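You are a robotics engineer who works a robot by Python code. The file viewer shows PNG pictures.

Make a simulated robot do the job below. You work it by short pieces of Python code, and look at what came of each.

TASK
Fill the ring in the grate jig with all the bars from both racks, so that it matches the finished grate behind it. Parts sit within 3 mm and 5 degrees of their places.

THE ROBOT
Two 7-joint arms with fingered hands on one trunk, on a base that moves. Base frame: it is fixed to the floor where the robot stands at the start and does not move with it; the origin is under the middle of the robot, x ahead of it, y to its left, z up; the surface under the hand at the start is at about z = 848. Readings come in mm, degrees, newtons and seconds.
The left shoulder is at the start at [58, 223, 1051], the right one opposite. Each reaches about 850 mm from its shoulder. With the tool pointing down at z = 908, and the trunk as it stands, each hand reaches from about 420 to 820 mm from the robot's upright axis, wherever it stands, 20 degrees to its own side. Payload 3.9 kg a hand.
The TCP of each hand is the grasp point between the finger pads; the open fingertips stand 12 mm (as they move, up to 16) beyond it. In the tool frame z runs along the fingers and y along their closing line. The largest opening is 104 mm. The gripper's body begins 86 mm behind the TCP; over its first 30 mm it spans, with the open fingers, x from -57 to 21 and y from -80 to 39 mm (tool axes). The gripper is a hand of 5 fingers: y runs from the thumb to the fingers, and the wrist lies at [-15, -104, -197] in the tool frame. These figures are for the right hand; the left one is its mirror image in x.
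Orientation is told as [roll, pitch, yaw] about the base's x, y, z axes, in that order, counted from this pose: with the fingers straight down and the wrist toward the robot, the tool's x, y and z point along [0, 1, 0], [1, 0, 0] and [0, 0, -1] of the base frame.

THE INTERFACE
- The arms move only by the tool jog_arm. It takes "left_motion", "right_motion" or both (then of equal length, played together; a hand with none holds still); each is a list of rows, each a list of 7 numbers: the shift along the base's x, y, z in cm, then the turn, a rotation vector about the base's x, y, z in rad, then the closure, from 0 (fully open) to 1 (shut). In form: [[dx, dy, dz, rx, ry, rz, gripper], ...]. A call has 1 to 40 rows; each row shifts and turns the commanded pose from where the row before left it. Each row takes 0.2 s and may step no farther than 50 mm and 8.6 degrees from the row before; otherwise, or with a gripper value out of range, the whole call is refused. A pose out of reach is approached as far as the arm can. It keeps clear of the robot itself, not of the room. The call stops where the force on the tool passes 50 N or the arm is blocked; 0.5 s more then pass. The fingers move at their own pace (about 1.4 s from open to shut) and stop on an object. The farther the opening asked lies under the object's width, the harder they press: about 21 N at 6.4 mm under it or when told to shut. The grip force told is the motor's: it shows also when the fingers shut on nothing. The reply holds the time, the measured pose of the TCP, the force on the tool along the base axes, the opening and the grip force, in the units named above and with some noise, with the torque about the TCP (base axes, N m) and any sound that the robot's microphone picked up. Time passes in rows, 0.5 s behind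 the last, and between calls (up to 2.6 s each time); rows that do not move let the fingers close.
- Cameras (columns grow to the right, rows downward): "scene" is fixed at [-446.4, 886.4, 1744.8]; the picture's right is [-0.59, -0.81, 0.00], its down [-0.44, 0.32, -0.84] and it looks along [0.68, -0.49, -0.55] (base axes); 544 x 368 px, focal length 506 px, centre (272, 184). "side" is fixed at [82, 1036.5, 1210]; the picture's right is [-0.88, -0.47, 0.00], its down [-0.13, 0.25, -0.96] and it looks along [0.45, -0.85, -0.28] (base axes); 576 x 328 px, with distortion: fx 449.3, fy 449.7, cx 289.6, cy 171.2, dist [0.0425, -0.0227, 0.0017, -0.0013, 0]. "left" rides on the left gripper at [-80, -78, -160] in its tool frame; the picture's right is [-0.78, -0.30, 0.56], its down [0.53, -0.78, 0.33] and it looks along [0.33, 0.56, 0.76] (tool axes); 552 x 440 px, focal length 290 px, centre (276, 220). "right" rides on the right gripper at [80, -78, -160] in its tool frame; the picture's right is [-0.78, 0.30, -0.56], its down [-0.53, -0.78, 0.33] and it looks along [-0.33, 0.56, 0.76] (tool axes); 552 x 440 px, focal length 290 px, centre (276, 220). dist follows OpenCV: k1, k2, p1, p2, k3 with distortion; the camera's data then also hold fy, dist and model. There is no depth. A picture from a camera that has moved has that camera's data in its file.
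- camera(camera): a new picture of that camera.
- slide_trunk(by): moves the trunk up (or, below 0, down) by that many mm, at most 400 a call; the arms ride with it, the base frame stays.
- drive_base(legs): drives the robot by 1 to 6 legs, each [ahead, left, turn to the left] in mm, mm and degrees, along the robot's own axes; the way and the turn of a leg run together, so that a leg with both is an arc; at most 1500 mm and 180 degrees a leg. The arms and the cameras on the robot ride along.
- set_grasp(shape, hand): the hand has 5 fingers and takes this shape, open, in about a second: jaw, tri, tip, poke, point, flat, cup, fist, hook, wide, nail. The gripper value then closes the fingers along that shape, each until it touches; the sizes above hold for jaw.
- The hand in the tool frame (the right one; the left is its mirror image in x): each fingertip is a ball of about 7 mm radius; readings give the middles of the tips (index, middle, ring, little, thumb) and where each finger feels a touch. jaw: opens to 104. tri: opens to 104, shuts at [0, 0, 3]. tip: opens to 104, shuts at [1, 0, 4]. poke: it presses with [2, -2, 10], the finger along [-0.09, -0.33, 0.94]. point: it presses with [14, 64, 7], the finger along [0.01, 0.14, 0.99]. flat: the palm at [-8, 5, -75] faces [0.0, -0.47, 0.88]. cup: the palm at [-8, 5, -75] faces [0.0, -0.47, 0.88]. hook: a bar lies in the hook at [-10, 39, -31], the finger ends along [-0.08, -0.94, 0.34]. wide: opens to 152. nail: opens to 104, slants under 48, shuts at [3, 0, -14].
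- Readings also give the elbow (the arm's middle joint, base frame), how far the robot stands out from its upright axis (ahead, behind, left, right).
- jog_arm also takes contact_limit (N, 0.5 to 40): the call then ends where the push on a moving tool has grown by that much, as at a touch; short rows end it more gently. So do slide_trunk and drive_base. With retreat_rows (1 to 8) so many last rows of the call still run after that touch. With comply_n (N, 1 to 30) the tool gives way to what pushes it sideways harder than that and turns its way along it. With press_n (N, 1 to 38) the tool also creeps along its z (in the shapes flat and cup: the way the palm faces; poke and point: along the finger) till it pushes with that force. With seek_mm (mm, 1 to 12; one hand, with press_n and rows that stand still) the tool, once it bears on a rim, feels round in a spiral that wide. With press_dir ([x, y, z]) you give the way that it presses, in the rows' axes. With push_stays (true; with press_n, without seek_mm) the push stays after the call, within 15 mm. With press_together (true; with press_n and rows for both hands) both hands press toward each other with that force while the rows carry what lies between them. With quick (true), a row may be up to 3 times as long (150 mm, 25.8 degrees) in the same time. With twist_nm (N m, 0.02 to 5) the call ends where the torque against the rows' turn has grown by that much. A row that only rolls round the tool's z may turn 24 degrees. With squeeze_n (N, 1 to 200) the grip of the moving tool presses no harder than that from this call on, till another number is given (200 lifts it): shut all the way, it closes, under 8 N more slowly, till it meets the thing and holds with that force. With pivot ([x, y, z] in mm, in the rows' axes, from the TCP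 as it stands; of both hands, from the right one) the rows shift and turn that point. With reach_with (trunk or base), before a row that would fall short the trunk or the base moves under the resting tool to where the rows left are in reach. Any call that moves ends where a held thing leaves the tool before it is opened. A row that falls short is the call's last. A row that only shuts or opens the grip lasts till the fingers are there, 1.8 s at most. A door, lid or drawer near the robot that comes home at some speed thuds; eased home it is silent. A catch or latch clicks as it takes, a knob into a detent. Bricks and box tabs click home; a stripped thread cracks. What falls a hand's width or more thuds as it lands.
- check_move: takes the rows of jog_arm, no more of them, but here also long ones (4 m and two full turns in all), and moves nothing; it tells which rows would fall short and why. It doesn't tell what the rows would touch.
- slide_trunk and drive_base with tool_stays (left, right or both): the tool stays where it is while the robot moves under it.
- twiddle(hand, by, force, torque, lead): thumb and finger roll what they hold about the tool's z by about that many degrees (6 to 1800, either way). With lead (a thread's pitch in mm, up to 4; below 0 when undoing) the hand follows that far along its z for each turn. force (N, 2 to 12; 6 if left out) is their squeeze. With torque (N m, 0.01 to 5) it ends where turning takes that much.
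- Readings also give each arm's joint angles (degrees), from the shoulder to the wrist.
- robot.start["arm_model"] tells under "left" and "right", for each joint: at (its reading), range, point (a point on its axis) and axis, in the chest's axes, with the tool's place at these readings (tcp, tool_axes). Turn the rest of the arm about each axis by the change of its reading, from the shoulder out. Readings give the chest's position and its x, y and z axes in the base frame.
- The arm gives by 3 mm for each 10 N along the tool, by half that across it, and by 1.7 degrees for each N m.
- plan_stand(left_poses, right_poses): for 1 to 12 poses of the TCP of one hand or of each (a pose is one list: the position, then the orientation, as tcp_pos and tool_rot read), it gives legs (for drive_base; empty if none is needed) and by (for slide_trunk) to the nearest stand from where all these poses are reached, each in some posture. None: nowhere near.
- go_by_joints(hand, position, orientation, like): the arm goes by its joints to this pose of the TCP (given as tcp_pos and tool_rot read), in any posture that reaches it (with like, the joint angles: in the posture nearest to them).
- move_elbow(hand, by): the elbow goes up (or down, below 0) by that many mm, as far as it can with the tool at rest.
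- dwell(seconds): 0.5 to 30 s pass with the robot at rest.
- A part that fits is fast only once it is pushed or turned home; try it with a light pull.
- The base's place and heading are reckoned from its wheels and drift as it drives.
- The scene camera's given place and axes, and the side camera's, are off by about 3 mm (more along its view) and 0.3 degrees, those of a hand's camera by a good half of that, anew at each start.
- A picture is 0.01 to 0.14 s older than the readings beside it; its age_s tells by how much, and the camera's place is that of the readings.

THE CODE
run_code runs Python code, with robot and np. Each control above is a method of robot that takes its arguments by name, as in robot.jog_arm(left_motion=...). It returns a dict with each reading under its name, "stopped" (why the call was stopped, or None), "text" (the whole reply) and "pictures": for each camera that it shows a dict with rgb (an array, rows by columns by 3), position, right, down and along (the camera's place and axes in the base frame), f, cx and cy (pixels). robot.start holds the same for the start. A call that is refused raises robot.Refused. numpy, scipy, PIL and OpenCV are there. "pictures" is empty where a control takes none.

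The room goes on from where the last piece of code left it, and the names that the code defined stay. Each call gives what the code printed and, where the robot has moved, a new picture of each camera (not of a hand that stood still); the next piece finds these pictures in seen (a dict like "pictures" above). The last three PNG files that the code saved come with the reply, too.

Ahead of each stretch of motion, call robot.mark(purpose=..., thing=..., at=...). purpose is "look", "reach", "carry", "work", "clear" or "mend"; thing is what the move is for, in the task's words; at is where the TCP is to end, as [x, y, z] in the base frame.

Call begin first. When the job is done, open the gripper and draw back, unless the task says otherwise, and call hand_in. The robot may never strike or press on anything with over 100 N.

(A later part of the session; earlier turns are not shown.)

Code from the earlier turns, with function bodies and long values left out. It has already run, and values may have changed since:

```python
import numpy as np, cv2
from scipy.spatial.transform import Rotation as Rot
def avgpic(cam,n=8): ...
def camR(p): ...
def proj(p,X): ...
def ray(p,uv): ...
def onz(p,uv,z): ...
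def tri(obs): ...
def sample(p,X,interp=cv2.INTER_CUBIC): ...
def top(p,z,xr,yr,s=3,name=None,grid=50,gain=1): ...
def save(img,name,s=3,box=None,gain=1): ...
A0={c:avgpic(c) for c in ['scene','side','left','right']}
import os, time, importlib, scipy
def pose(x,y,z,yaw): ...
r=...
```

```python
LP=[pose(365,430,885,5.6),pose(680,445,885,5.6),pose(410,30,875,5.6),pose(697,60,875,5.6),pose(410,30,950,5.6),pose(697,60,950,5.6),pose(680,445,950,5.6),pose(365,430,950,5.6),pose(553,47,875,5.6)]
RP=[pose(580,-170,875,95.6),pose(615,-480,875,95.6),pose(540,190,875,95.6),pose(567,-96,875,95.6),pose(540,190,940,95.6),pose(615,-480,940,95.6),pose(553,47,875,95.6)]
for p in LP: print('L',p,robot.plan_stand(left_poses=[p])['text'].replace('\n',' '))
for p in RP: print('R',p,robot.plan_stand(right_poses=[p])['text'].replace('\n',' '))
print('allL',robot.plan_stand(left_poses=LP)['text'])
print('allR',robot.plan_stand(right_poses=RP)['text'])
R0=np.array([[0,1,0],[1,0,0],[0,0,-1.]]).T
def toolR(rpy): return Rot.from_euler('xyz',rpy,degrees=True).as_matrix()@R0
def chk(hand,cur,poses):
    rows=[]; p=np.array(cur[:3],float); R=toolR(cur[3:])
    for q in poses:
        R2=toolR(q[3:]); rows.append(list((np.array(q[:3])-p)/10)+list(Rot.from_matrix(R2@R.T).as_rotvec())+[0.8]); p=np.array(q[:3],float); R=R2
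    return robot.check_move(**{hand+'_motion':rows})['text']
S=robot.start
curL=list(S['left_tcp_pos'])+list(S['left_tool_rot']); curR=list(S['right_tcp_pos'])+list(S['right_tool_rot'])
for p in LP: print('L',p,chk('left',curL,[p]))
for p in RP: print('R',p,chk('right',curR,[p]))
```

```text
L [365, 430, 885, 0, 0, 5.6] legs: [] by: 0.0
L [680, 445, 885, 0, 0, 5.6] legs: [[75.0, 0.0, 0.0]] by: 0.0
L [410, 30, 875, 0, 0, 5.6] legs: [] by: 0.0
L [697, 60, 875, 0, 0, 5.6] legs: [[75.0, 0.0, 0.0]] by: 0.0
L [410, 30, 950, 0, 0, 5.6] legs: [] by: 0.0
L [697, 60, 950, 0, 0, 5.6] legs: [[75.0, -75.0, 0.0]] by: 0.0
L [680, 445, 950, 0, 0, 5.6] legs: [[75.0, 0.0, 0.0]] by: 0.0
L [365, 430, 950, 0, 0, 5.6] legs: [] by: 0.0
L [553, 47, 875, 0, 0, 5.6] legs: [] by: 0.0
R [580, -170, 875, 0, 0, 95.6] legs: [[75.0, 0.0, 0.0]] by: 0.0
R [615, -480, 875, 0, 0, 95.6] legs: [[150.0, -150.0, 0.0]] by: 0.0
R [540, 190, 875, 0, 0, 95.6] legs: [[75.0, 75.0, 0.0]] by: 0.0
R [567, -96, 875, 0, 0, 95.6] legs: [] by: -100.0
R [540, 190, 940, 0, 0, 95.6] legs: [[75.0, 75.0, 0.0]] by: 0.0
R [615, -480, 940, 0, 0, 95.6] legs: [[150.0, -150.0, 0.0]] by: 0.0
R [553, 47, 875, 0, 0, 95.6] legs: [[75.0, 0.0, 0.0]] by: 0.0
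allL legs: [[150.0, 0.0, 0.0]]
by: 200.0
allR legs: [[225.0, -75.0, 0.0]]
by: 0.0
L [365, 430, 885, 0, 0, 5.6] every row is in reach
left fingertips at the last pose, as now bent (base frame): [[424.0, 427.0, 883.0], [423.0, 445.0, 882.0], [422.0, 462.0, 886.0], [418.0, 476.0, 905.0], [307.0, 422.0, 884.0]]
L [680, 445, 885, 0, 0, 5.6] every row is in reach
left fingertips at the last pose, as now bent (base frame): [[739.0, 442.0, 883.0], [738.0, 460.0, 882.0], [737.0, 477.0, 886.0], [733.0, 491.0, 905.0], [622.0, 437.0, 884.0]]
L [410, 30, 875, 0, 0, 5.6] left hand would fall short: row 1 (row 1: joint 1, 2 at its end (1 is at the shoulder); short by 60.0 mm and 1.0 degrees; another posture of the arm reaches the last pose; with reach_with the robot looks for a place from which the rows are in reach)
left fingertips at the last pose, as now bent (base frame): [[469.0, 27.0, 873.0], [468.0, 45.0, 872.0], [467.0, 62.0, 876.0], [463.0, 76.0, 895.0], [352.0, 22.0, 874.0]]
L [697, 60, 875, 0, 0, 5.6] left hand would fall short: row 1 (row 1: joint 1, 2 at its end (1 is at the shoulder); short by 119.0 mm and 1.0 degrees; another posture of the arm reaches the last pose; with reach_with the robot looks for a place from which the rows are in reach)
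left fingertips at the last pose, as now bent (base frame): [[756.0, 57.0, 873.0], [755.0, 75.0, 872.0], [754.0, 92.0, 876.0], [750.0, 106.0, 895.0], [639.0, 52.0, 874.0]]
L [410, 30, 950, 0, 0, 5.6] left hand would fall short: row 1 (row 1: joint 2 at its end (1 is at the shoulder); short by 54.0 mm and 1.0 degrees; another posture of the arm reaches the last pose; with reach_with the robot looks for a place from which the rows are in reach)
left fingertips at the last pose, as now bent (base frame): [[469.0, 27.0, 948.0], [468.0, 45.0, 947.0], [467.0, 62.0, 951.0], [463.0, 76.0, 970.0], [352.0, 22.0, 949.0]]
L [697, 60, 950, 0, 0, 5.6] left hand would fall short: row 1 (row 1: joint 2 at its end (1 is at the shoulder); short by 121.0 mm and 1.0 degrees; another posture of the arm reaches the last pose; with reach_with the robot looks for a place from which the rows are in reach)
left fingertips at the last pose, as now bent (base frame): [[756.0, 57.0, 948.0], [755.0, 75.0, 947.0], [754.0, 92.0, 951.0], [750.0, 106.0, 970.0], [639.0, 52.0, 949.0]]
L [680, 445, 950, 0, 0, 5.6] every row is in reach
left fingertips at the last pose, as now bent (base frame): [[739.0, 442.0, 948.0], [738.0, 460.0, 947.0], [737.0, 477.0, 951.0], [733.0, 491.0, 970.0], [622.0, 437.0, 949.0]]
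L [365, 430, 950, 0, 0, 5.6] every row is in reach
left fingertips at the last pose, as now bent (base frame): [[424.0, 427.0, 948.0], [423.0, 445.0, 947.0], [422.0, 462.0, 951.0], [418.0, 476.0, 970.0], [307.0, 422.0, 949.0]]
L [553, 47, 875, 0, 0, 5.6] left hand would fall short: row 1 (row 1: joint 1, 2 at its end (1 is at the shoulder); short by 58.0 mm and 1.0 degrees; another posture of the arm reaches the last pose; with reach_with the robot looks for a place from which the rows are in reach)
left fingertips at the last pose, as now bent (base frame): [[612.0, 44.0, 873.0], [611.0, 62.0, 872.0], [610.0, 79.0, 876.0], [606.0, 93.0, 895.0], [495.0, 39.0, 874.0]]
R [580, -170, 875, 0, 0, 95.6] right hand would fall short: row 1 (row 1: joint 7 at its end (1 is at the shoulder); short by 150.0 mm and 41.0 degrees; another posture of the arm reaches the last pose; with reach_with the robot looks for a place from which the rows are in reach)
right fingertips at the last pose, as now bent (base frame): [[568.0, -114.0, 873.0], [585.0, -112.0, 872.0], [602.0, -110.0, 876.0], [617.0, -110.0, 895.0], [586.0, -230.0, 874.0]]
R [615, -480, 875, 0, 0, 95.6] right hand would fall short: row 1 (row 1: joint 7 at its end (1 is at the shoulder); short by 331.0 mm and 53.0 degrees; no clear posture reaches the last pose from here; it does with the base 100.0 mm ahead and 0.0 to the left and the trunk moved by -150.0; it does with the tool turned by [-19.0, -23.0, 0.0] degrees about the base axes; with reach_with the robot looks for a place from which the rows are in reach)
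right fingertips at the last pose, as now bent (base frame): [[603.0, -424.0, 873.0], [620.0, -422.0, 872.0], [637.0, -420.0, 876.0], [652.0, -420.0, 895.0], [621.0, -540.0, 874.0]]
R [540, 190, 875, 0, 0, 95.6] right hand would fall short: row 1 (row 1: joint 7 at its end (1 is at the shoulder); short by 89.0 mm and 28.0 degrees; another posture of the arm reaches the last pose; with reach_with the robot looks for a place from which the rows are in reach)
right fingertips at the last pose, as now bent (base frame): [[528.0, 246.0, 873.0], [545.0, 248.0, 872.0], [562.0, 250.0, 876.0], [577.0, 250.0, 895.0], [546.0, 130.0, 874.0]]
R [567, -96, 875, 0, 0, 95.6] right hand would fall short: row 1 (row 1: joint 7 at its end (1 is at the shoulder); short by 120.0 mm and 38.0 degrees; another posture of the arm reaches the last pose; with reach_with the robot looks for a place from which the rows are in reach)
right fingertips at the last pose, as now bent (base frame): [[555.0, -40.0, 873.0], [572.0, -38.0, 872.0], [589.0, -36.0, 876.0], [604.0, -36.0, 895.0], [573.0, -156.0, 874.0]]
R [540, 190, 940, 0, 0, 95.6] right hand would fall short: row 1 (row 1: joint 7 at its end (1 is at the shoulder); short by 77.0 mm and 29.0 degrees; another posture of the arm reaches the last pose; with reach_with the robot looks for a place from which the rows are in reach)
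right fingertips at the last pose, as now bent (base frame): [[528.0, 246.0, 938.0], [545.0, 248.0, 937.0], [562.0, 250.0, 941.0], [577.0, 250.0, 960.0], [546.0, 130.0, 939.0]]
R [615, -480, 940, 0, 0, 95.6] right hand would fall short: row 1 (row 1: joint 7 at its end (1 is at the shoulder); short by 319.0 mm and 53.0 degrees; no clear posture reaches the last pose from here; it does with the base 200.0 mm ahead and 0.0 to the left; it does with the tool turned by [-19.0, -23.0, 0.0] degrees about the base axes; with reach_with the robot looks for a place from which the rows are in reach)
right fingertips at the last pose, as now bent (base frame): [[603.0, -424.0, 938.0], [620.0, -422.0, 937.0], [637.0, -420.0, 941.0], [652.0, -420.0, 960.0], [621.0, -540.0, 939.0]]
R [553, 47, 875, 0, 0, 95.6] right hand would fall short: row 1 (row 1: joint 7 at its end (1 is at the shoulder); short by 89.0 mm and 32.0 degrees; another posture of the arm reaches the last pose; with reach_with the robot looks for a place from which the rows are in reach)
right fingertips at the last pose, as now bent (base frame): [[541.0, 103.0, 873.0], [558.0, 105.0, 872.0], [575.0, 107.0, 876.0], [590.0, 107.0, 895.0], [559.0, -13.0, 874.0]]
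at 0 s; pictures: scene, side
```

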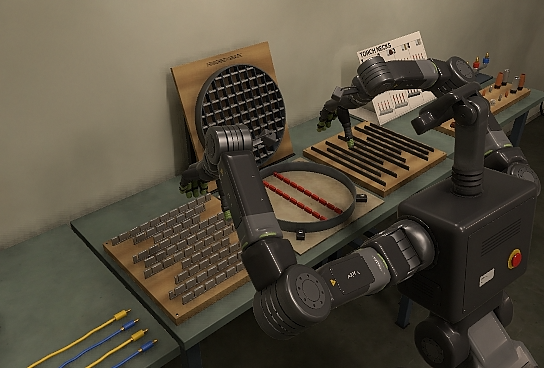

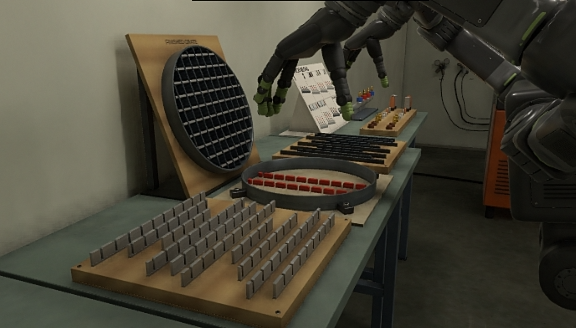

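```python
AM=robot.start['arm_model']
def rodr(a,t):
    K=np.array([[0,-a[2],a[1]],[a[2],0,-a[0]],[-a[1],a[0],0]]); return np.eye(3)+np.sin(t)*K+(1-np.cos(t))*K@K
KM={}
for h in AM:
    m=AM[h]; ax=np.array(m['axis']); ax/=np.linalg.norm(ax,axis=1,keepdims=True)
    U,_,Vt=np.linalg.svd(np.array(m['tool_axes']).T)
    KM[h]=dict(q0=np.array(m['at']),lim=np.array(m['range']),pt=np.array(m['point']),ax=ax,tcp=np.array(m['tcp']),R=U@Vt)
def fk(h,q):
    m=KM[h]; R=np.eye(3); t=np.zeros(3); pts=[];axs=[]
    for i in range(7):
        pts.append(R@m['pt'][i]+t); axs.append(R@m['ax'][i])
        Ri=rodr(m['ax'][i],np.radians(q[i]-m['q0'][i])); t=t+R@(m['pt'][i]-Ri@m['pt'][i]); R=R@Ri
    return R@m['tcp']+t,R@m['R'],np.array(pts),np.array(axs)
def ik(h,p,Rt,q,it=60,center=0.0):
    lim=KM[h]['lim']; q=np.array(q,float); mid=lim.mean(1); half=(lim[:,1]-lim[:,0])/2
    for k in range(it):
        x,R,pts,axs=fk(h,q)
        e=np.r_[(p-x)/300,Rot.from_matrix(Rt@R.T).as_rotvec()]
        J=np.vstack([np.cross(axs,x-pts).T/300,axs.T])
        Jp=J.T@np.linalg.inv(J@J.T+1e-4*np.eye(6))
        dq=Jp@e
        if center and k<it-8:
            u=(q-mid)/half; g=-u**5/half*100
            dq=dq+(np.eye(7)-Jp@J)@g*center
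        n=np.abs(dq).max()
        if n>0.3: dq*=0.3/n
        q=np.clip(q+np.degrees(dq),lim[:,0],lim[:,1])
        if np.linalg.norm(e)<1e-4 and (not center or k>=it-8): break
    x,R,pts,axs=fk(h,q); err=np.linalg.norm(np.r_[(p-x),300*Rot.from_matrix(Rt@R.T).as_rotvec()])
    return q,err,np.min(np.minimum(q-lim[:,0],lim[:,1]-q)),pts
C0=np.array(S['chest position']); CR0=np.array(S['chest axes']).T
def chest(bx,by,bh,dz=0):
    Rz=rodr([0,0,1],np.radians(bh)); return Rz@(C0+[0,0,dz])+[bx,by,0],Rz@CR0
def sols(h,pose_,ch,n=30,seed=0):
    c,CR=ch; p=CR.T@(np.array(pose_[:3])-c); Rt=CR.T@toolR(pose_[3:]); rng=np.random.default_rng(seed); out=[]
    lim=KM[h]['lim']
    for i in range(n):
        q,e,m,pts=ik(h,p,Rt,rng.uniform(lim[:,0],lim[:,1]),50,0.15)
        if e<1 and not any(np.abs(q-o[0]).max()<25 for o in out): out.append((q,m,CR@pts[3]+c))
    return sorted(out,key=lambda o:-o[1])
t=time.time()
for nm,h,p,ch in [('L jig','left',pose(553,47,875,5.6),chest(100,0,0)),('L rack','left',pose(520,440,885,5.6),chest(100,0,0)),('R jig','right',pose(553,47,875,95.6),chest(150,-75,0)),('R rack','right',pose(600,-320,875,95.6),chest(150,-75,0))]:
    print(nm)
    for q,m,e in sols(h,p,ch): print('  ',np.round(q),round(m),np.round(e))
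print(time.time()-t)
print(onz(A0['right'],np.array([[200,1180],[60,1200],[370,1310]])/3,300), onz(A0['right'],np.array([[200,1180],[60,1200],[370,1310]])/3,150))
```

```text
L jig
   [ 122.   24. -109.  123.   66.  -80.  108.] 21 [ 443.  341. 1164.]
   [ 111.   27.  -97.  123. -119.   91.  -77.] 21 [ 455.  353. 1105.]
L rack
   [ 31. 111. -29. 122.  80. -44.  40.] 22 [ 134.  534. 1156.]
   [-17.  77.  42. 122.  69. -75.  30.] 22 [144. 547. 991.]
   [  26.  115.  -27.  122.  -99.   39. -139.] 22 [ 139.  526. 1178.]
   [ -11.   75.   37.  122. -112.   78. -151.] 21 [148. 544. 978.]
   [ 138.   -9.  118.  122.  -74.  -63. -112.] 14 [ 419.  190. 1246.]
   [121. -15. 103. 122. 113.  80.  74.] 8 [ 457.  157. 1166.]
R jig
   [ 118.   11. -108.   98.  120.  -39.  -22.] 34 [ 517. -342. 1149.]
   [ 79.   8. -62.  98.  80. -80. -13.] 31 [ 517. -324.  945.]
   [ 136.    2. -129.   98.  -15.   25.  126.] 18 [ 479. -292. 1234.]
   [  77.    6.  -59.   98. -102.   83.  166.] 6 [ 513. -316.  932.]
   [ 146.   -8. -142.   98. -151.  -27.  -89.] 5 [ 442. -237. 1273.]
R rack
   [ 113.   64. -104.  100.  -51.   70.  113.] 43 [ 367. -582. 1085.]
   [ 74.  59. -52. 100. 112. -88. -57.] 27 [ 376. -571.  985.]
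   [ 70.  58. -46. 100. -71.  90. 124.] 25 [ 378. -566.  971.]
   [-39. 126.  37. 100. -30.  58.  98.] 21 [ 371. -554. 1172.]
   [-48. 121.  50. 100. 141. -63. -75.] 18 [ 368. -570. 1137.]
   [138. -15. 140. 100.  68.  87.  24.] 7 [ 466. -226. 1240.]
   [ 140.  -12.  143.  100. -115.  -84. -155.] 4 [ 462. -238. 1249.]
4.559696674346924
[[ 268.47345844   51.64685808  300.        ]
 [ 230.47541489  131.50610267  300.        ]
 [ 220.76186638 -125.07480464  300.        ]] [[ 254.61519382   41.20965627  150.        ]
 [ 210.78087488  133.33480981  150.        ]
 [ 199.57538262 -162.65541153  150.        ]]
at 0 s; pictures: none, as the robot has not moved
```

```python
def track(h,poses,ch,q,step=60):
    c,CR=ch; out=[]; worst=999; prev=None; zmin=9999; travel=0
    for P_ in poses:
        P_=np.array(P_,float)
        n=1 if prev is None else max(1,int(np.linalg.norm(P_[:3]-prev[:3])/step))
        for k in range(1,n+1):
            pp=P_ if prev is None else prev+(P_-prev)*k/n
            q2,e,m,pts=ik(h,CR.T@(pp[:3]-c),CR.T@toolR(pp[3:]),q,60 if prev is None else 14,0.15)
            if prev is not None: travel+=np.abs(q2-q).max()
            q=q2
            if e>2: m=-e
            worst=min(worst,m); zmin=min(zmin,(CR@pts[3]+c)[2])
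        prev=P_; out.append(np.round(q))
    return worst,zmin,travel,out
Lcyc=[pose(365,430,885,5.6),pose(410,30,940,5.6),pose(410,30,875,5.6),pose(680,445,940,5.6),pose(697,60,875,5.6),pose(697,60,940,5.6),pose(365,430,940,5.6)]
t=time.time()
for dz in [0,100,200]:
  for bx in [-50,0,50,100]:
    for by in [-100,0]:
        w,z,tr,o=track('left',Lcyc,chest(bx,by,0,dz),[0,75,20,110,80,-80,20])
        print(dz,bx,by,round(w),round(z),round(tr),o[0],o[2],o[4])
print(time.time()-t)
```

```text
0 -50 -100 -846 958 404 [-14.  71.  46. 109.  72. -79.  10.] [-46. 144.  56. 128.  65. -68. 103.] [ -66.  147.   75.    2.  137. -115. -172.]
0 -50 0 -260 979 385 [-12.  75.  38. 124.  68. -78.  31.] [-64. 147.  78. 121.  64. -86. 106.] [-66. 147.  73.  61.  74. -61.  63.]
0 0 -100 -80 931 433 [-22.  63.  59. 115.  73. -84.   7.] [-44. 143.  57. 138.  65. -72. 111.] [-66. 147.  68.  72.  76. -57.  60.]
0 0 0 -196 944 393 [-22.  66.  53. 132.  69. -85.  27.] [-63. 147.  79. 130.  65. -91. 115.] [-66. 147.  75.  72.  70. -65.  70.]
0 50 -100 -55 913 442 [-28.  56.  70. 121.  76. -88.   3.] [-42. 144.  58. 144.  66. -76. 119.] [-59. 147.  61.  86.  74. -57.  70.]
0 50 0 -142 920 411 [-29.  58.  65. 139.  72. -89.  23.] [-63. 147.  81. 138.  68. -96. 125.] [-66. 147.  75.  84.  67. -69.  76.]
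0 100 -100 -119 901 466 [-34.  49.  79. 125.  79. -91.  -2.] [-40. 145.  61. 144.  69. -80. 128.] [-52. 147.  55.  99.  72. -56.  80.]
0 100 0 -151 902 444 [-35.  49.  76. 144.  78. -91.  17.] [-60. 147.  82. 144.  73. -99. 137.] [-66. 147.  75.  95.  65. -72.  84.]
100 -50 -100 -34 995 391 [-13.  61.  35. 107.  63. -69.   6.] [ 62.  39. -64. 127.  29. -99.  75.] [ 84.  16. -70.  48.  45. -62.  40.]
100 -50 0 4 986 384 [-13.  66.  24. 123.  54. -69.  29.] [  74.   23.  -79.  118.   32. -102.   88.] [ 88.   2. -79.  37.  48. -60.  47.]
100 0 -100 1 980 409 [-20.  53.  47. 114.  63. -74.   1.] [  63.   41.  -70.  136.   29. -103.   82.] [ 82.  25. -72.  69.  43. -68.  51.]
100 0 0 -9 981 394 [-21.  55.  37. 131.  54. -75.  21.] [  81.   23.  -89.  126.   36. -105.  102.] [ 88.  13. -84.  61.  47. -67.  61.]
100 50 -100 -71 961 435 [-25.  45.  56. 120.  65. -78.  -5.] [  70.   43.  -82.  144.   30. -106.   95.] [ 83.  33. -78.  84.  44. -71.  61.]
100 50 0 -85 961 431 [-27.  44.  47. 137.  55. -79.  14.] [  92.   19. -102.  134.   43. -104.  119.] [ 90.  19. -89.  78.  46. -72.  72.]
100 100 -100 -153 947 479 [-30.  37.  64. 124.  68. -82. -11.] [  78.   41.  -96.  144.   30. -110.  109.] [ 84.  39. -83.  98.  44. -74.  70.]
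100 100 0 -168 940 485 [-32.  33.  57. 142.  59. -82.   5.] [ 100.   11. -111.  140.   49. -104.  137.] [ 90.  24. -91.  91.  45. -76.  80.]
200 -50 -100 -1525 975 669 [-11.  54.  23. 101.  56. -58.   1.] [ 30.  27. -43. 118.   5. -91.  53.] [  11.  147.   83.    2.  164. -115. -172.]
200 -50 0 8 969 385 [-11.  57.  11. 116.  42. -58.  25.] [ 37.  13. -54. 110.  -2. -96.  60.] [ 79. -10. -53.  12.  25. -45.  36.]
200 0 -100 7 952 392 [-17.  44.  36. 107.  55. -64.  -6.] [ 19.  24. -38. 127.  -3. -94.  48.] [ 60.  14. -42.  60.  19. -65.  36.]
200 0 0 4 937 349 [-20.  44.  25. 123.  42. -64.  14.] [ 23.   8. -48. 118. -14. -99.  50.] [ 63.   2. -45.  52.  12. -65.  43.]
200 50 -100 -12 931 389 [-22.  35.  45. 112.  56. -68. -14.] [  5.  16. -32. 135. -13. -93.  38.] [ 50.  16. -35.  77.  13. -73.  36.]
200 50 0 -16 922 367 [-25.  32.  35. 129.  43. -68.   3.] [  7.   0. -43. 125. -28. -96.  39.] [ 52.   3. -38.  70.   3. -75.  41.]
200 100 -100 -79 926 391 [-26.  27.  53. 116.  59. -72. -22.] [-10.   8. -28. 141. -22. -88.  29.] [ 41.  17. -32.  90.   9. -79.  36.]
200 100 0 -81 923 378 [-30.  21.  43. 133.  47. -70.  -8.] [ -5.  -3. -44. 131. -38. -91.  34.] [ 44.   5. -37.  84.  -0. -82.  42.]
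5.906543016433716
at 0 s; pictures: none, as the robot has not moved
```

```python
def rodv(a,t):
    a=np.asarray(a,float); t=np.asarray(t,float)
    K=np.array([[0,-a[2],a[1]],[a[2],0,-a[0]],[-a[1],a[0],0]])
    return np.eye(3)+np.sin(t)[...,None,None]*K+(1-np.cos(t))[...,None,None]*(K@K)
def ang(a,u,v):
    up=u-(u@a)[...,None]*a; vp=v-(v@a)[...,None]*a
    return np.arctan2(np.cross(up,vp)@a,(up*vp).sum(-1))
def decomp(R,a,b,c,sg):
    # R = rot(a,t1) rot(b,t2) rot(c,t3)
    v=R@c; k=v@a
    A=a@c-(a@b)*(b@c); B=a@np.cross(b,c); Cc=k-(a@b)*(b@c)
    t2=np.arctan2(B,A)+sg*np.arccos(np.clip(Cc/np.hypot(A,B),-1,1))
    R2=rodv(b,t2); t1=ang(a,R2@c,v)
    R3=np.swapaxes(rodv(a,t1)@R2,-1,-2)@R
    t3=ang(c,np.broadcast_to(b,v.shape),R3@b)
    return np.stack([t1,t2,t3],-1)
PSI=np.radians(np.arange(-180,180,4.))
def swivel(h,pose_,ch):
    m=KM[h]; c,CR=ch; p=CR.T@(np.array(pose_[:3],float)-c); Rt=CR.T@toolR(pose_[3:])
    Sh=m['pt'][1]; W0=m['pt'][5]; Rd=Rt@m['R'].T; W=p+Rd@(W0-m['tcp']); d=np.linalg.norm(W-Sh)
    q4=np.arange(2,144.1,1.); Ws=m['pt'][3]+rodv(m['ax'][3],np.radians(q4-m['q0'][3]))@(W0-m['pt'][3]); ds=np.linalg.norm(Ws-Sh,axis=1)
    i0=np.argmax(ds)
    if d>ds[i0] or d<ds[-1]: return None
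    j4=np.interp(d,ds[i0:][::-1],q4[i0:][::-1]); R4=rodr(m['ax'][3],np.radians(j4-m['q0'][3]))
    w1=m['pt'][3]+R4@(W0-m['pt'][3])-Sh; w1/=np.linalg.norm(w1); w=(W-Sh)/d
    e1=m['pt'][3]-Sh; e1p=e1-(e1@w1)*w1; e1p/=np.linalg.norm(e1p)
    dn=np.array([0,0,-1.]); dn=dn-(dn@w)*w; dn/=np.linalg.norm(dn)
    Ra=np.array([w,dn,np.cross(w,dn)]).T@np.array([w1,e1p,np.cross(w1,e1p)])
    Rs=rodv(w,PSI*(1 if h=='left' else -1))@Ra; Rw=np.swapaxes(Rs@R4,-1,-2)@Rd
    el=(Rs@e1+Sh)@CR.T+c
    out={}
    for s1 in (1,-1):
        a=np.degrees(decomp(Rs,*m['ax'][:3],s1))+m['q0'][:3]
        for s2 in (1,-1):
            b=np.degrees(decomp(Rw,*m['ax'][4:],s2))+m['q0'][4:]
            q=np.c_[a,np.full(len(a),j4),b]; mid=m['lim'].mean(1); q=(q-mid+180)%360-180+mid
            mg=np.minimum(q-m['lim'][:,0],m['lim'][:,1]-q).min(1)
            out[s1,s2]=(q,mg,el)
    return out
def best_const(h,poses,ch,zmin=930):
    ss=[swivel(h,p,ch) for p in poses]
    if any(s is None for s in ss): return None
    res={}
    for k in ss[0]:
        M=np.array([np.where(s[k][2][:,2]>zmin,s[k][1],-50) for s in ss])
        res[k]=(M.max(1).min(),M.min(0).max(),np.degrees(PSI[M.min(0).argmax()]))
    return res
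o=swivel('left',curL,chest(0,0,0))
for k in o:
    i=np.abs(o[k][0]-KM['left']['q0']).max(1).argmin(); print(k,np.degrees(PSI[i]),np.round(o[k][0][i]))
o=swivel('right',curR,chest(0,0,0))
for k in o:
    i=np.abs(o[k][0]-KM['right']['q0']).max(1).argmin(); print(k,np.degrees(PSI[i]),np.round(o[k][0][i]))
Lg=[pose(x,y,z,5.6) for (x,y) in [(365,425),(520,440),(680,445),(410,30),(553,47),(697,60),(390,230),(690,250)] for z in (880,945)]
res=[]
t=time.time()
for dz in [-150,-75,0,100,200]:
  for bx in [-50,0,50,100]:
    for by in [-200,-100,0,100]:
      for bh in [-30,-15,0,15]:
        r=best_const('left',Lg[::1],chest(bx,by,bh,dz))
        if r:
            for k in r: res.append((round(r[k][0]),round(r[k][1]),round(r[k][2]),k,dz,bx,by,bh))
print(time.time()-t)
for key in [(1,1),(1,-1),(-1,1),(-1,-1)]:
    for x in sorted([a for a in res if a[3]==key],key=lambda a:-a[1])[:8]: print(x)
```

```text
(1, 1) 140.0 [ 25. 163. -36. 106.  -0.  47. 141.]
(1, -1) 68.0 [ 48. 112.  -4. 106. 111. -83.  13.]
(-1, 1) 172.0 [187.  -0. 126. 106.  38.  56. 110.]
(-1, -1) 28.0 [  78.   80.   -8.  106.   88. -115.   19.]
(1, 1) 144.0 [-24. 169.  75.  96. -72.  78. -99.]
(1, -1) -84.0 [  19. -116.  -15.   96. -112.  -74.  -12.]
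(-1, 1) 112.0 [133.  11. -78.  96. -92. 102. -96.]
(-1, -1) -144.0 [ 194.  -22. -155.   96. -176.  -46.   30.]
14.487416982650757
(3, 1, 128, (1, 1), 0, -50, -100, -15)
(0, -4, 104, (1, 1), -150, 0, -100, -15)
(-5, -5, 92, (1, 1), -75, -50, 0, -15)
(-3, -6, 96, (1, 1), -150, 0, 0, -15)
(0, -6, 108, (1, 1), -150, 100, -100, 0)
(-1, -7, 88, (1, 1), -150, 50, -100, -15)
(-7, -7, 96, (1, 1), -150, 50, -100, 0)
(-7, -7, 100, (1, 1), 0, 0, -100, 0)
(3, 3, 108, (1, -1), 0, -50, -100, -15)
(7, 2, 88, (1, -1), -150, 0, -100, -15)
(0, -3, 104, (1, -1), -150, 100, -100, 0)
(-5, -5, 92, (1, -1), -75, -50, 0, -15)
(-3, -6, 96, (1, -1), -150, 0, 0, -15)
(0, -6, 88, (1, -1), -150, 50, -100, -15)
(-7, -7, 96, (1, -1), -150, 50, -100, 0)
(-7, -7, 100, (1, -1), 0, 0, -100, 0)
(4, 3, 92, (-1, 1), 200, 0, 100, 0)
(4, 2, 72, (-1, 1), 100, 0, -100, 0)
(5, 2, 76, (-1, 1), 100, 50, -100, 15)
(2, 2, 100, (-1, 1), 200, 50, 0, 15)
(1, 1, 80, (-1, 1), 100, 50, 0, 15)
(4, 1, 88, (-1, 1), 200, -50, 100, -15)
(0, 0, 80, (-1, 1), 200, -50, 0, -15)
(1, 0, 88, (-1, 1), 200, 0, 0, 0)
(9, 8, 80, (-1, -1), 100, -50, 0, 0)
(6, 6, 92, (-1, -1), 100, 0, 0, 15)
(5, 5, 92, (-1, -1), 0, 0, 0, 15)
(5, 5, 76, (-1, -1), 100, 50, -100, 15)
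(5, 5, 64, (-1, -1), 200, 50, 0, 15)
(4, 4, 72, (-1, -1), 100, 0, -100, 0)
(4, 4, 72, (-1, -1), 200, -50, 100, -15)
(4, 4, 20, (-1, -1), 200, 0, 100, 0)
at 0 s; pictures: none, as the robot has not moved
```

```python
def mmap(h,yaw,dz,keys,xs,ys,z=900,zmin=940):
    print(h,'yaw',yaw,'dz',dz,keys)
    print('     '+''.join('%9d'%y for y in ys))
    for x in xs:
        line='%5d'%x
        for y in ys:
            s=swivel(h,pose(x,y,z,yaw),chest(0,0,0,dz))
            if s is None: line+='        .'; continue
            b=max(((np.where(s[k][2][:,2]>zmin,s[k][1],-50).max(),k) for k in keys))
            k=b[1]; i=np.where(s[k][2][:,2]>zmin,s[k][1],-50).argmax()
            line+='  %3d/%3d'%(b[0],np.degrees(PSI[i]))
        print(line)
for dz in [0,100,200]:
    mmap('left',5.6,dz,[(-1,-1)],range(750,250,-50),range(650,-150,-75))
mmap('left',5.6,0,[(1,-1)],range(750,250,-50),range(650,-150,-75))
for dz in [0,100,200]:
    mmap('right',95.6,dz,[(-1,1)],range(650,250,-50),range(300,-550,-75))
    mmap('right',95.6,dz,[(-1,-1)],range(650,250,-50),range(300,-550,-75))
```

```text
76   36/104   33/100   23/ 80
  450   67/ 72   56/ 56   42/ 40   31/ 24   24/ 16   19/ 20   18/ 24   21/ 59   27/ 96   32/108   22/ 92
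  400   57/ 56   48/ 48   34/ 28   23/ 12   15/ 20   10/ 24    9/ 24   12/ 28   19/ 92   28/112   19/100
  350   50/ 48   42/ 40   28/ 20   16/-124    8/-128    2/ 20    1/-20    5/-20   12/ 92   22/116   15/100
  300   46/ 44   37/ 36   23/-119   11/-140    1/-140        .        .        .    6/-24   17/116   10/104
left yaw 5.6 dz 0 [(1, -1)]
           650      575      500      425      350      275      200      125       50      -25     -100
  750        .        .        .   -3/116   -1/108   -4/100  -11/ 92  -20/ 92  -32/ 96        .        .
  700        .        .    6/128    8/116    7/112    3/108   -2/104  -10/ 92  -21/ 96  -34/ 96  -53/ 96
  650        .   13/132   17/119   16/116   15/112    9/112    3/108   -4/100  -15/ 96  -27/ 96  -41/100
  600   11/124   24/116   26/112   24/108   20/112   15/112    8/108    0/104  -10/ 96  -23/ 96  -36/100
  550   28/112   36/104   36/100   33/104   27/108   20/108   12/108    3/108   -7/100  -20/100  -33/100
  500   43/ 96   49/ 88   45/ 88   34/ 92   27/ 96   22/104   16/108    6/108   -6/100  -19/100  -32/104
  450   53/ 76   49/ 76   36/ 76   25/ 80   17/ 88   12/ 96   11/104    8/108   -5/100  -19/104  -32/104
  400   46/ 72   42/ 68   28/ 68   16/ 68    8/ 80    2/ 88    1/ 96    5/108   -6/104  -21/104  -34/108
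  350   37/ 68   34/ 68   21/ 56    9/ 56        .        .        .        .   -9/108  -24/108  -37/112
  300   30/ 64   26/ 64   16/ 52    3/ 56        .        .        .        .        .  -30/116  -42/116
right yaw 95.6 dz 0 [(-1, 1)]
           300      225      150       75        0      -75     -150     -225     -300     -375     -450     -525
  650        .        .        .        .   10/ -8   26/ 76   27/100   16/ 80        .        .        .        .
  600        .        .    4/ 96   24/ 96   36/ 92   42/104   39/104   34/104   27/108   15/119        .        .
  550        .    1/100   20/ 96   33/ 96   44/100   46/100   43/ 96   38/100   32/100   25/104   14/116        .
  500  -11/100   11/100   26/100   36/116   39/108   43/100   46/ 96   41/ 96   35/ 96   28/ 96   20/100    8/116
  450    0/100   16/104   26/124   31/124   33/116   38/104   40/ 88   43/ 92   36/ 92   29/ 92   21/ 92   13/100
  400    4/104   15/128   25/136   26/128   29/119   29/104   28/ 72   31/ 72   36/ 88   27/ 84   20/ 84   15/-160
  350    3/128   13/140   23/144   22/136   22/124   18/100   17/ 59   21/ 59   27/ 72   24/ 76   22/-156   20/-164
  300    1/144   10/152   20/152   20/148   12/132    8/ 96    7/ 59   11/ 59   18/ 59   23/-152   24/-156   22/-164
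right yaw 95.6 dz 0 [(-1, -1)]
           300      225      150       75        0      -75     -150     -225     -300     -375     -450     -525
  650        .        .        .        .   10/-12   26/ 76   26/ 96   16/ 80        .        .        .        .
  600        .        .    4/ 96   24/ 96   36/ 92   37/ 92   34/ 92   30/ 92   24/ 96   14/108        .        .
  550        .    1/100   20/ 96   33/ 96   44/ 88   42/ 88   39/ 88   34/ 88   29/ 92   23/ 96   13/108        .
  500  -11/100   11/100   26/ 96   38/ 96   47/ 88   45/ 88   40/ 88   36/ 88   32/ 88   26/ 92   20/100    8/116
  450    0/100   16/100   29/100   42/ 96   44/ 80   40/ 80   40/ 80   38/ 84   33/ 88   28/ 88   21/ 92   13/100
  400    4/104   18/100   31/100   39/ 76   32/ 68   29/ 64   28/ 64   31/ 72   35/ 84   28/ 84   20/ 84   12/ 88
  350    5/104   19/104   32/100   29/ 64   22/ 64   18/ 64   17/ 59   21/ 59   27/ 72   24/ 76   16/ 76   11/-176
  300    5/108   18/104   31/100   20/ 68   12/ 64    8/ 64    7/ 59   11/ 59   18/ 59   20/ 72   11/ 68    6/-180
right yaw 95.6 dz 100 [(-1, 1)]
           300      225      150       75        0      -75     -150     -225     -300     -375     -450     -525
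  650        .        .        .        .    8/-136   25/ 48   26/ 64   15/-132        .        .        .        .
  600        .        .    4/ 92   24/ 92   36/ 92   46/ 92   45/100   40/100   33/104   21/112        .        .
  550        .    1/ 92   20/ 92   33/ 92   44/ 92   51/ 92   48/ 96   45/ 96   40/100   32/104   22/116        .
  500  -12/ 92   11/ 92   26/ 92   36/112   40/104   45/ 96   52/ 92   47/ 92   43/ 96   35/ 96   28/104   16/119
  450    0/ 92   16/ 92   25/119   29/119   33/112   38/100   40/ 76   43/ 84   44/ 92   37/ 96   30/ 96   22/104
  400    4/ 92   13/124   21/132   23/128   24/116   29/100   28/ 59   31/ 68   38/ 80   39/ 92   31/ 92   23/ 96
  350    2/ 59    9/140   18/144   15/140   17/128   18/ 52   18/ 48   21/ 56   28/ 68   37/ 88   30/ 88   21/ 88
  300    0/ 48    6/119   12/136   14/144    3/148    8/ 52    8/ 52   11/ 48   18/ 56   29/ 76   26/-140   24/-148
right yaw 95.6 dz 100 [(-1, -1)]
           300      225      150       75        0      -75     -150     -225     -300     -375     -450     -525
  650        .        .        .        .    8/-136   25/ 48   26/ 64   15/-132        .        .        .        .
  600        .        .    4/ 92   24/ 92   36/ 92   44/ 88   41/ 88   36/ 92   30/ 92   21/104        .        .
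  550        .    1/ 92   20/ 92   33/ 92   44/ 92   48/ 88   45/ 88   41/ 88   35/ 92   30/ 96   20/104        .
  500  -12/ 92   11/ 92   26/ 92   38/ 92   50/ 92   52/ 88   48/ 88   43/ 88   39/ 88   33/ 92   26/100   15/112
  450    0/ 92   16/ 92   29/ 92   42/ 92   44/ 72   40/ 72   40/ 72   43/ 84   41/ 88   35/ 92   30/ 96   22/104
  400    4/ 92   18/ 92   31/ 92   39/ 64   32/ 59   29/ 56   28/ 59   31/ 68   38/ 80   36/ 88   31/ 92   23/ 96
  350    5/ 92   19/ 88   32/ 88   29/ 52   22/ 52   18/ 52   18/ 48   21/ 56   28/ 68   37/ 88   30/ 88   21/ 88
  300    5/ 88   18/ 88   31/ 84   20/ 56   12/ 56    8/ 52    8/ 52   11/ 48   18/ 56   29/ 76   22/ 76   17/ 80
right yaw 95.6 dz 200 [(-1, 1)]
           300      225      150       75        0      -75     -150     -225     -300     -375     -450     -525
  650        .        .        .        .        .        .        .        .        .        .        .        .
  600        .        .        .   19/ 88   32/ 88   42/ 88   47/ 96   43/ 96   31/ 84        .        .        .
  550        .        .   16/ 88   30/ 88   41/ 88   51/ 88   53/ 92   50/ 96   45/100   37/108        .        .
  500        .    8/ 84   23/ 84   36/ 88   44/ 96   50/ 92   55/ 88   53/ 92   48/ 96   42/100   34/108        .
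  450   -2/ 84   14/ 84   25/108   31/ 44   35/104   42/ 96   46/ 72   49/ 84   52/ 96   46/100   39/104   28/112
  400    2/ 80   15/ 59   22/ 40   28/ 36   30/ 44   35/ 56   35/ 59   38/ 68   44/ 84   47/ 96   40/100   33/108
  350    5/ 76   13/ 44   21/ 32   24/ 32   26/ 40   25/ 40   24/ 44   27/ 56   34/ 68   43/ 88   43/100   35/104
  300    3/ 52   12/ 32   21/124   21/ 28   19/ 28   15/ 28   15/ 36   18/ 44   25/ 59   35/ 80   36/ 88   34/100
right yaw 95.6 dz 200 [(-1, -1)]
           300      225      150       75        0      -75     -150     -225     -300     -375     -450     -525
  650        .        .        .        .        .        .        .        .        .        .        .        .
  600        .        .        .   19/ 88   32/ 88   42/ 88   44/ 84   40/ 88   31/ 84        .        .        .
  550        .        .   16/ 88   30/ 88   41/ 88   51/ 88   49/ 84   45/ 88   40/ 88   33/ 92        .        .
  500        .    8/ 84   23/ 84   36/ 88   47/ 88   57/ 88   53/ 84   49/ 88   44/ 88   39/ 92   30/ 96        .
  450   -2/ 84   14/ 84   28/ 84   40/ 84   50/ 72   46/ 68   46/ 72   49/ 84   47/ 88   41/ 92   35/ 96   26/104
  400    2/ 80   17/ 80   30/ 84   43/ 84   38/ 56   35/ 56   35/ 59   38/ 68   44/ 84   43/ 92   37/ 96   30/100
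  350    5/ 76   19/ 80   32/ 80   35/ 48   28/ 40   25/ 40   24/ 44   27/ 56   34/ 68   43/ 88   40/ 96   33/100
  300    5/ 72   19/ 76   32/ 76   27/ 36   19/ 28   15/ 28   15/ 36   18/ 44   25/ 59   35/ 80   36/ 88   34/100
at 0 s; pictures: none, as the robot has not moved
```

```python
for dz in [0,100,200]:
    mmap('left',5.6,dz,[(-1,-1)],range(750,250,-50),range(650,-150,-75))
```

```text
left yaw 5.6 dz 0 [(-1, -1)]
           650      575      500      425      350      275      200      125       50      -25     -100
  750        .        .        .   23/-128   39/ 36   46/ 72   44/ 92   35/ 92   23/ 96        .        .
  700        .        .   36/ 12   53/ 80   54/ 88   52/ 92   49/ 96   45/ 96   34/ 96   21/ 96    2/ 96
  650        .   38/-119   54/ 80   53/ 84   51/ 88   49/ 92   46/ 96   44/104   40/104   28/ 96   14/100
  600   31/-132   55/ 80   54/ 80   52/ 84   49/ 88   45/ 92   44/100   42/104   40/112   32/104   19/100
  550   51/ 72   53/ 76   53/ 80   45/ 76   37/ 76   33/ 80   32/ 88   35/100   38/112   34/112   22/100
  500   53/ 76   53/ 76   45/ 72   34/ 64   27/ 64   22/ 68   21/ 80   24/ 92   30/108   34/119   23/108
  450   48/ 68   44/ 64   36/ 59   25/ 56   17/ 56   12/ 59   11/ 72   14/ 88   20/104   30/119   22/116
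  400   40/-136   37/ 56   28/ 52   16/ 56    8/-156    2/ 59    1/ 64    5/ 84   12/100   22/119   20/119
  350   36/-136   35/-136   21/-148    9/-160        .        .        .        .    4/100   15/116   17/119
  300   33/-140   31/-140   16/-156    3/-168        .        .        .        .        .   10/116   13/119
left yaw 5.6 dz 100 [(-1, -1)]
           650      575      500      425      350      275      200      125       50      -25     -100
  750        .        .        .   22/-124   39/ 16   46/ 52   44/ 92   35/ 92   23/ 92        .        .
  700        .        .   36/-44   53/ 59   60/ 84   57/ 88   54/ 92   45/ 92   34/ 92   21/ 92    2/ 92
  650        .   38/-112   58/ 72   62/ 84   59/ 88   54/ 88   50/ 92   48/ 96   40/ 92   28/ 92   14/ 92
  600   30/-119   58/ 68   64/ 84   57/ 80   49/ 80   45/ 80   45/ 92   45/100   43/104   32/ 92   19/ 92
  550   51/ 56   66/ 84   55/ 72   45/ 64   38/ 64   33/ 68   33/ 80   35/ 92   39/108   34/104   22/ 92
  500   64/ 84   59/ 76   45/ 59   34/ 52   27/ 48   22/ 52   22/ 68   24/ 84   30/104   34/112   23/ 96
  450   59/ 72   50/ 64   36/ 48   25/ 40   17/ 44   12/ 48   11/ 56   14/ 76   21/ 96   30/116   22/104
  400   47/ 56   42/ 52   28/ 40   17/-144    8/-144    2/ 52    1/ 56    5/ 72   12/ 92   22/112   19/108
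  350   42/ 52   36/ 48   22/-156    9/-176    0/-168        .        .        .    4/ 92   15/112   15/112
  300   37/-136   31/-152   16/-168    3/-176        .        .        .        .        .   10/112   10/112
left yaw 5.6 dz 200 [(-1, -1)]
           650      575      500      425      350      275      200      125       50      -25     -100
  750        .        .        .        .   26/-32   35/ 28   37/ 59   30/ 88   13/ 56        .        .
  700        .        .   21/-124   44/ 12   54/ 52   58/ 88   51/ 88   42/ 88   31/ 88   17/ 88        .
  650        .   25/-119   50/ 20   64/ 72   66/ 84   61/ 88   57/ 88   49/ 88   38/ 88   26/ 88   11/ 84
  600        .   50/ 24   67/ 72   63/ 76   55/ 72   51/ 76   51/ 88   48/ 92   43/ 88   31/ 84   17/ 84
  550   42/-100   65/ 68   61/ 68   51/ 56   43/ 52   39/ 56   39/ 68   41/ 88   42/100   34/ 88   21/ 84
  500   57/ 52   65/ 68   51/ 52   40/ 40   33/ 32   29/ 28   28/ 48   31/ 76   36/104   33/100   23/ 80
  450   67/ 72   56/ 56   42/ 40   31/ 24   24/ 16   19/ 20   18/ 24   21/ 59   27/ 96   32/108   22/ 92
  400   57/ 56   48/ 48   34/ 28   23/ 12   15/ 20   10/ 24    9/ 24   12/ 28   19/ 92   28/112   19/100
  350   50/ 48   42/ 40   28/ 20   16/-124    8/-128    2/ 20    1/-20    5/-20   12/ 92   22/116   15/100
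  300   46/ 44   37/ 36   23/-119   11/-140    1/-140        .        .        .    6/-24   17/116   10/104
at 0 s; pictures: none, as the robot has not moved
```

```python
def show(h,p,ch,key,psis):
    s=swivel(h,p,ch)
    if s is None: print(p,'none'); return
    print(p[:3],' | '.join('%d:'%ps+' '.join('%d'%v for v in s[key][0][int((ps+180)/4)])+' z%d'%s[key][2][int((ps+180)/4),2] for ps in psis))
for ch_ in [(0,0,0,0),(-50,0,0,0),(-50,0,0,100),(-100,50,0,0)]:
    print(ch_)
    for p in [pose(374,420,885,5.6),pose(510,430,885,5.6),pose(678,445,885,5.6),pose(450,220,940,5.6),pose(410,30,875,5.6),pose(553,47,875,5.6),pose(697,60,875,5.6)]:
        show('left',p,chest(*ch_),(-1,-1),[48,72,96])
```

```text
(0, 0, 0, 0)
[374, 420, 885] 48:-4 62 40 132 64 -92 26 z909 | 72:-53 74 75 132 71 -71 34 z1015 | 96:-123 68 130 132 76 -49 41 z1130
[510, 430, 885] 48:40 61 -5 107 55 -89 22 z923 | 72:61 78 -41 107 67 -71 31 z1013 | 96:154 76 -148 107 77 -52 38 z1113
[678, 445, 885] 48:78 45 -39 61 52 -75 8 z979 | 72:93 51 -70 61 70 -64 14 z1032 | 96:112 52 -106 61 89 -51 17 z1091
[450, 220, 940] 48:65 40 -28 130 49 -120 55 z923 | 72:87 56 -55 130 63 -101 68 z1019 | 96:126 60 -102 130 71 -81 77 z1128
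[410, 30, 875] 48:61 7 -51 128 19 -133 67 z860 | 72:80 17 -67 128 43 -121 91 z951 | 96:101 22 -87 128 58 -103 106 z1062
[553, 47, 875] 48:68 11 -46 102 22 -111 54 z895 | 72:84 21 -67 102 41 -100 71 z975 | 96:103 24 -90 102 56 -86 84 z1070
[697, 60, 875] 48:80 5 -46 63 24 -87 41 z957 | 72:91 11 -68 63 43 -80 52 z1009 | 96:103 13 -92 63 62 -70 60 z1069
(-50, 0, 0, 0)
[374, 420, 885] 48:13 63 20 124 60 -92 26 z911 | 72:-22 81 43 124 69 -72 35 z1012 | 96:214 75 152 124 75 -51 42 z1123
[510, 430, 885] 48:53 57 -18 96 53 -86 19 z933 | 72:78 71 -57 96 66 -70 29 z1016 | 96:132 70 -125 96 79 -52 35 z1107
[678, 445, 885] 48:89 35 -46 37 54 -68 0 z1015 | 72:97 39 -73 37 75 -60 3 z1046 | 96:107 39 -102 37 97 -52 4 z1080
[450, 220, 940] 48:68 38 -31 120 45 -115 49 z928 | 72:88 52 -59 120 60 -98 63 z1020 | 96:122 56 -100 120 70 -78 72 z1125
[410, 30, 875] 48:63 8 -49 119 20 -125 63 z870 | 72:81 19 -67 119 41 -114 84 z959 | 96:102 23 -88 119 56 -97 98 z1065
[553, 47, 875] 48:72 9 -46 90 22 -103 50 z912 | 72:86 18 -67 90 41 -94 65 z985 | 96:103 21 -91 90 57 -80 77 z1070
[697, 60, 875] 48:88 -1 -46 40 26 -76 35 z999 | 72:94 2 -69 40 46 -71 42 z1030 | 96:102 3 -92 40 67 -63 47 z1066
(-50, 0, 0, 100)
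[374, 420, 885] 48:1 52 19 123 48 -81 20 z957 | 72:-13 72 20 123 53 -64 34 z1056 | 96:-124 84 117 123 55 -46 50 z1164
[510, 430, 885] 48:38 52 -12 95 46 -76 17 z981 | 72:54 67 -43 95 57 -61 29 z1062 | 96:103 72 -107 95 66 -45 40 z1152
[678, 445, 885] 48:79 33 -42 35 52 -58 -1 z1066 | 72:86 37 -69 35 72 -51 2 z1095 | 96:95 38 -98 35 94 -43 3 z1127
[450, 220, 940] 48:50 38 -30 122 33 -104 47 z964 | 72:71 53 -58 122 45 -90 64 z1060 | 96:106 57 -100 122 54 -73 78 z1170
[410, 30, 875] 48:52 14 -56 117 11 -111 64 z921 | 72:71 22 -75 117 29 -104 85 z1006 | 96:92 23 -97 117 42 -91 102 z1109
[553, 47, 875] 48:62 11 -50 88 17 -92 53 z963 | 72:76 19 -72 88 33 -85 68 z1033 | 96:93 20 -96 88 47 -73 82 z1117
[697, 60, 875] 48:80 -1 -49 36 23 -66 38 z1053 | 72:86 1 -71 36 42 -61 45 z1081 | 96:93 2 -95 36 62 -55 50 z1114
(-100, 50, 0, 0)
[374, 420, 885] 48:37 58 -4 120 53 -96 32 z907 | 72:55 77 -34 120 63 -77 43 z1005 | 96:158 76 -149 120 70 -57 52 z1114
[510, 430, 885] 48:64 48 -29 89 48 -86 23 z937 | 72:85 60 -63 89 62 -71 33 z1014 | 96:118 61 -110 89 76 -55 39 z1100
[678, 445, 885, 0, 0, 5.6] none
[450, 220, 940] 48:73 28 -37 108 37 -113 48 z934 | 72:90 40 -62 108 55 -98 62 z1018 | 96:115 44 -94 108 68 -80 72 z1117
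[410, 30, 875] 48:68 1 -51 103 17 -117 60 z889 | 72:83 10 -68 103 38 -108 79 z968 | 96:101 14 -88 103 55 -93 92 z1063
[553, 47, 875] 48:78 0 -48 70 20 -94 48 z943 | 72:89 6 -68 70 40 -87 61 z999 | 96:102 9 -90 70 58 -76 70 z1067
[697, 60, 875, 0, 0, 5.6] none
at 0 s; pictures: none, as the robot has not moved
```

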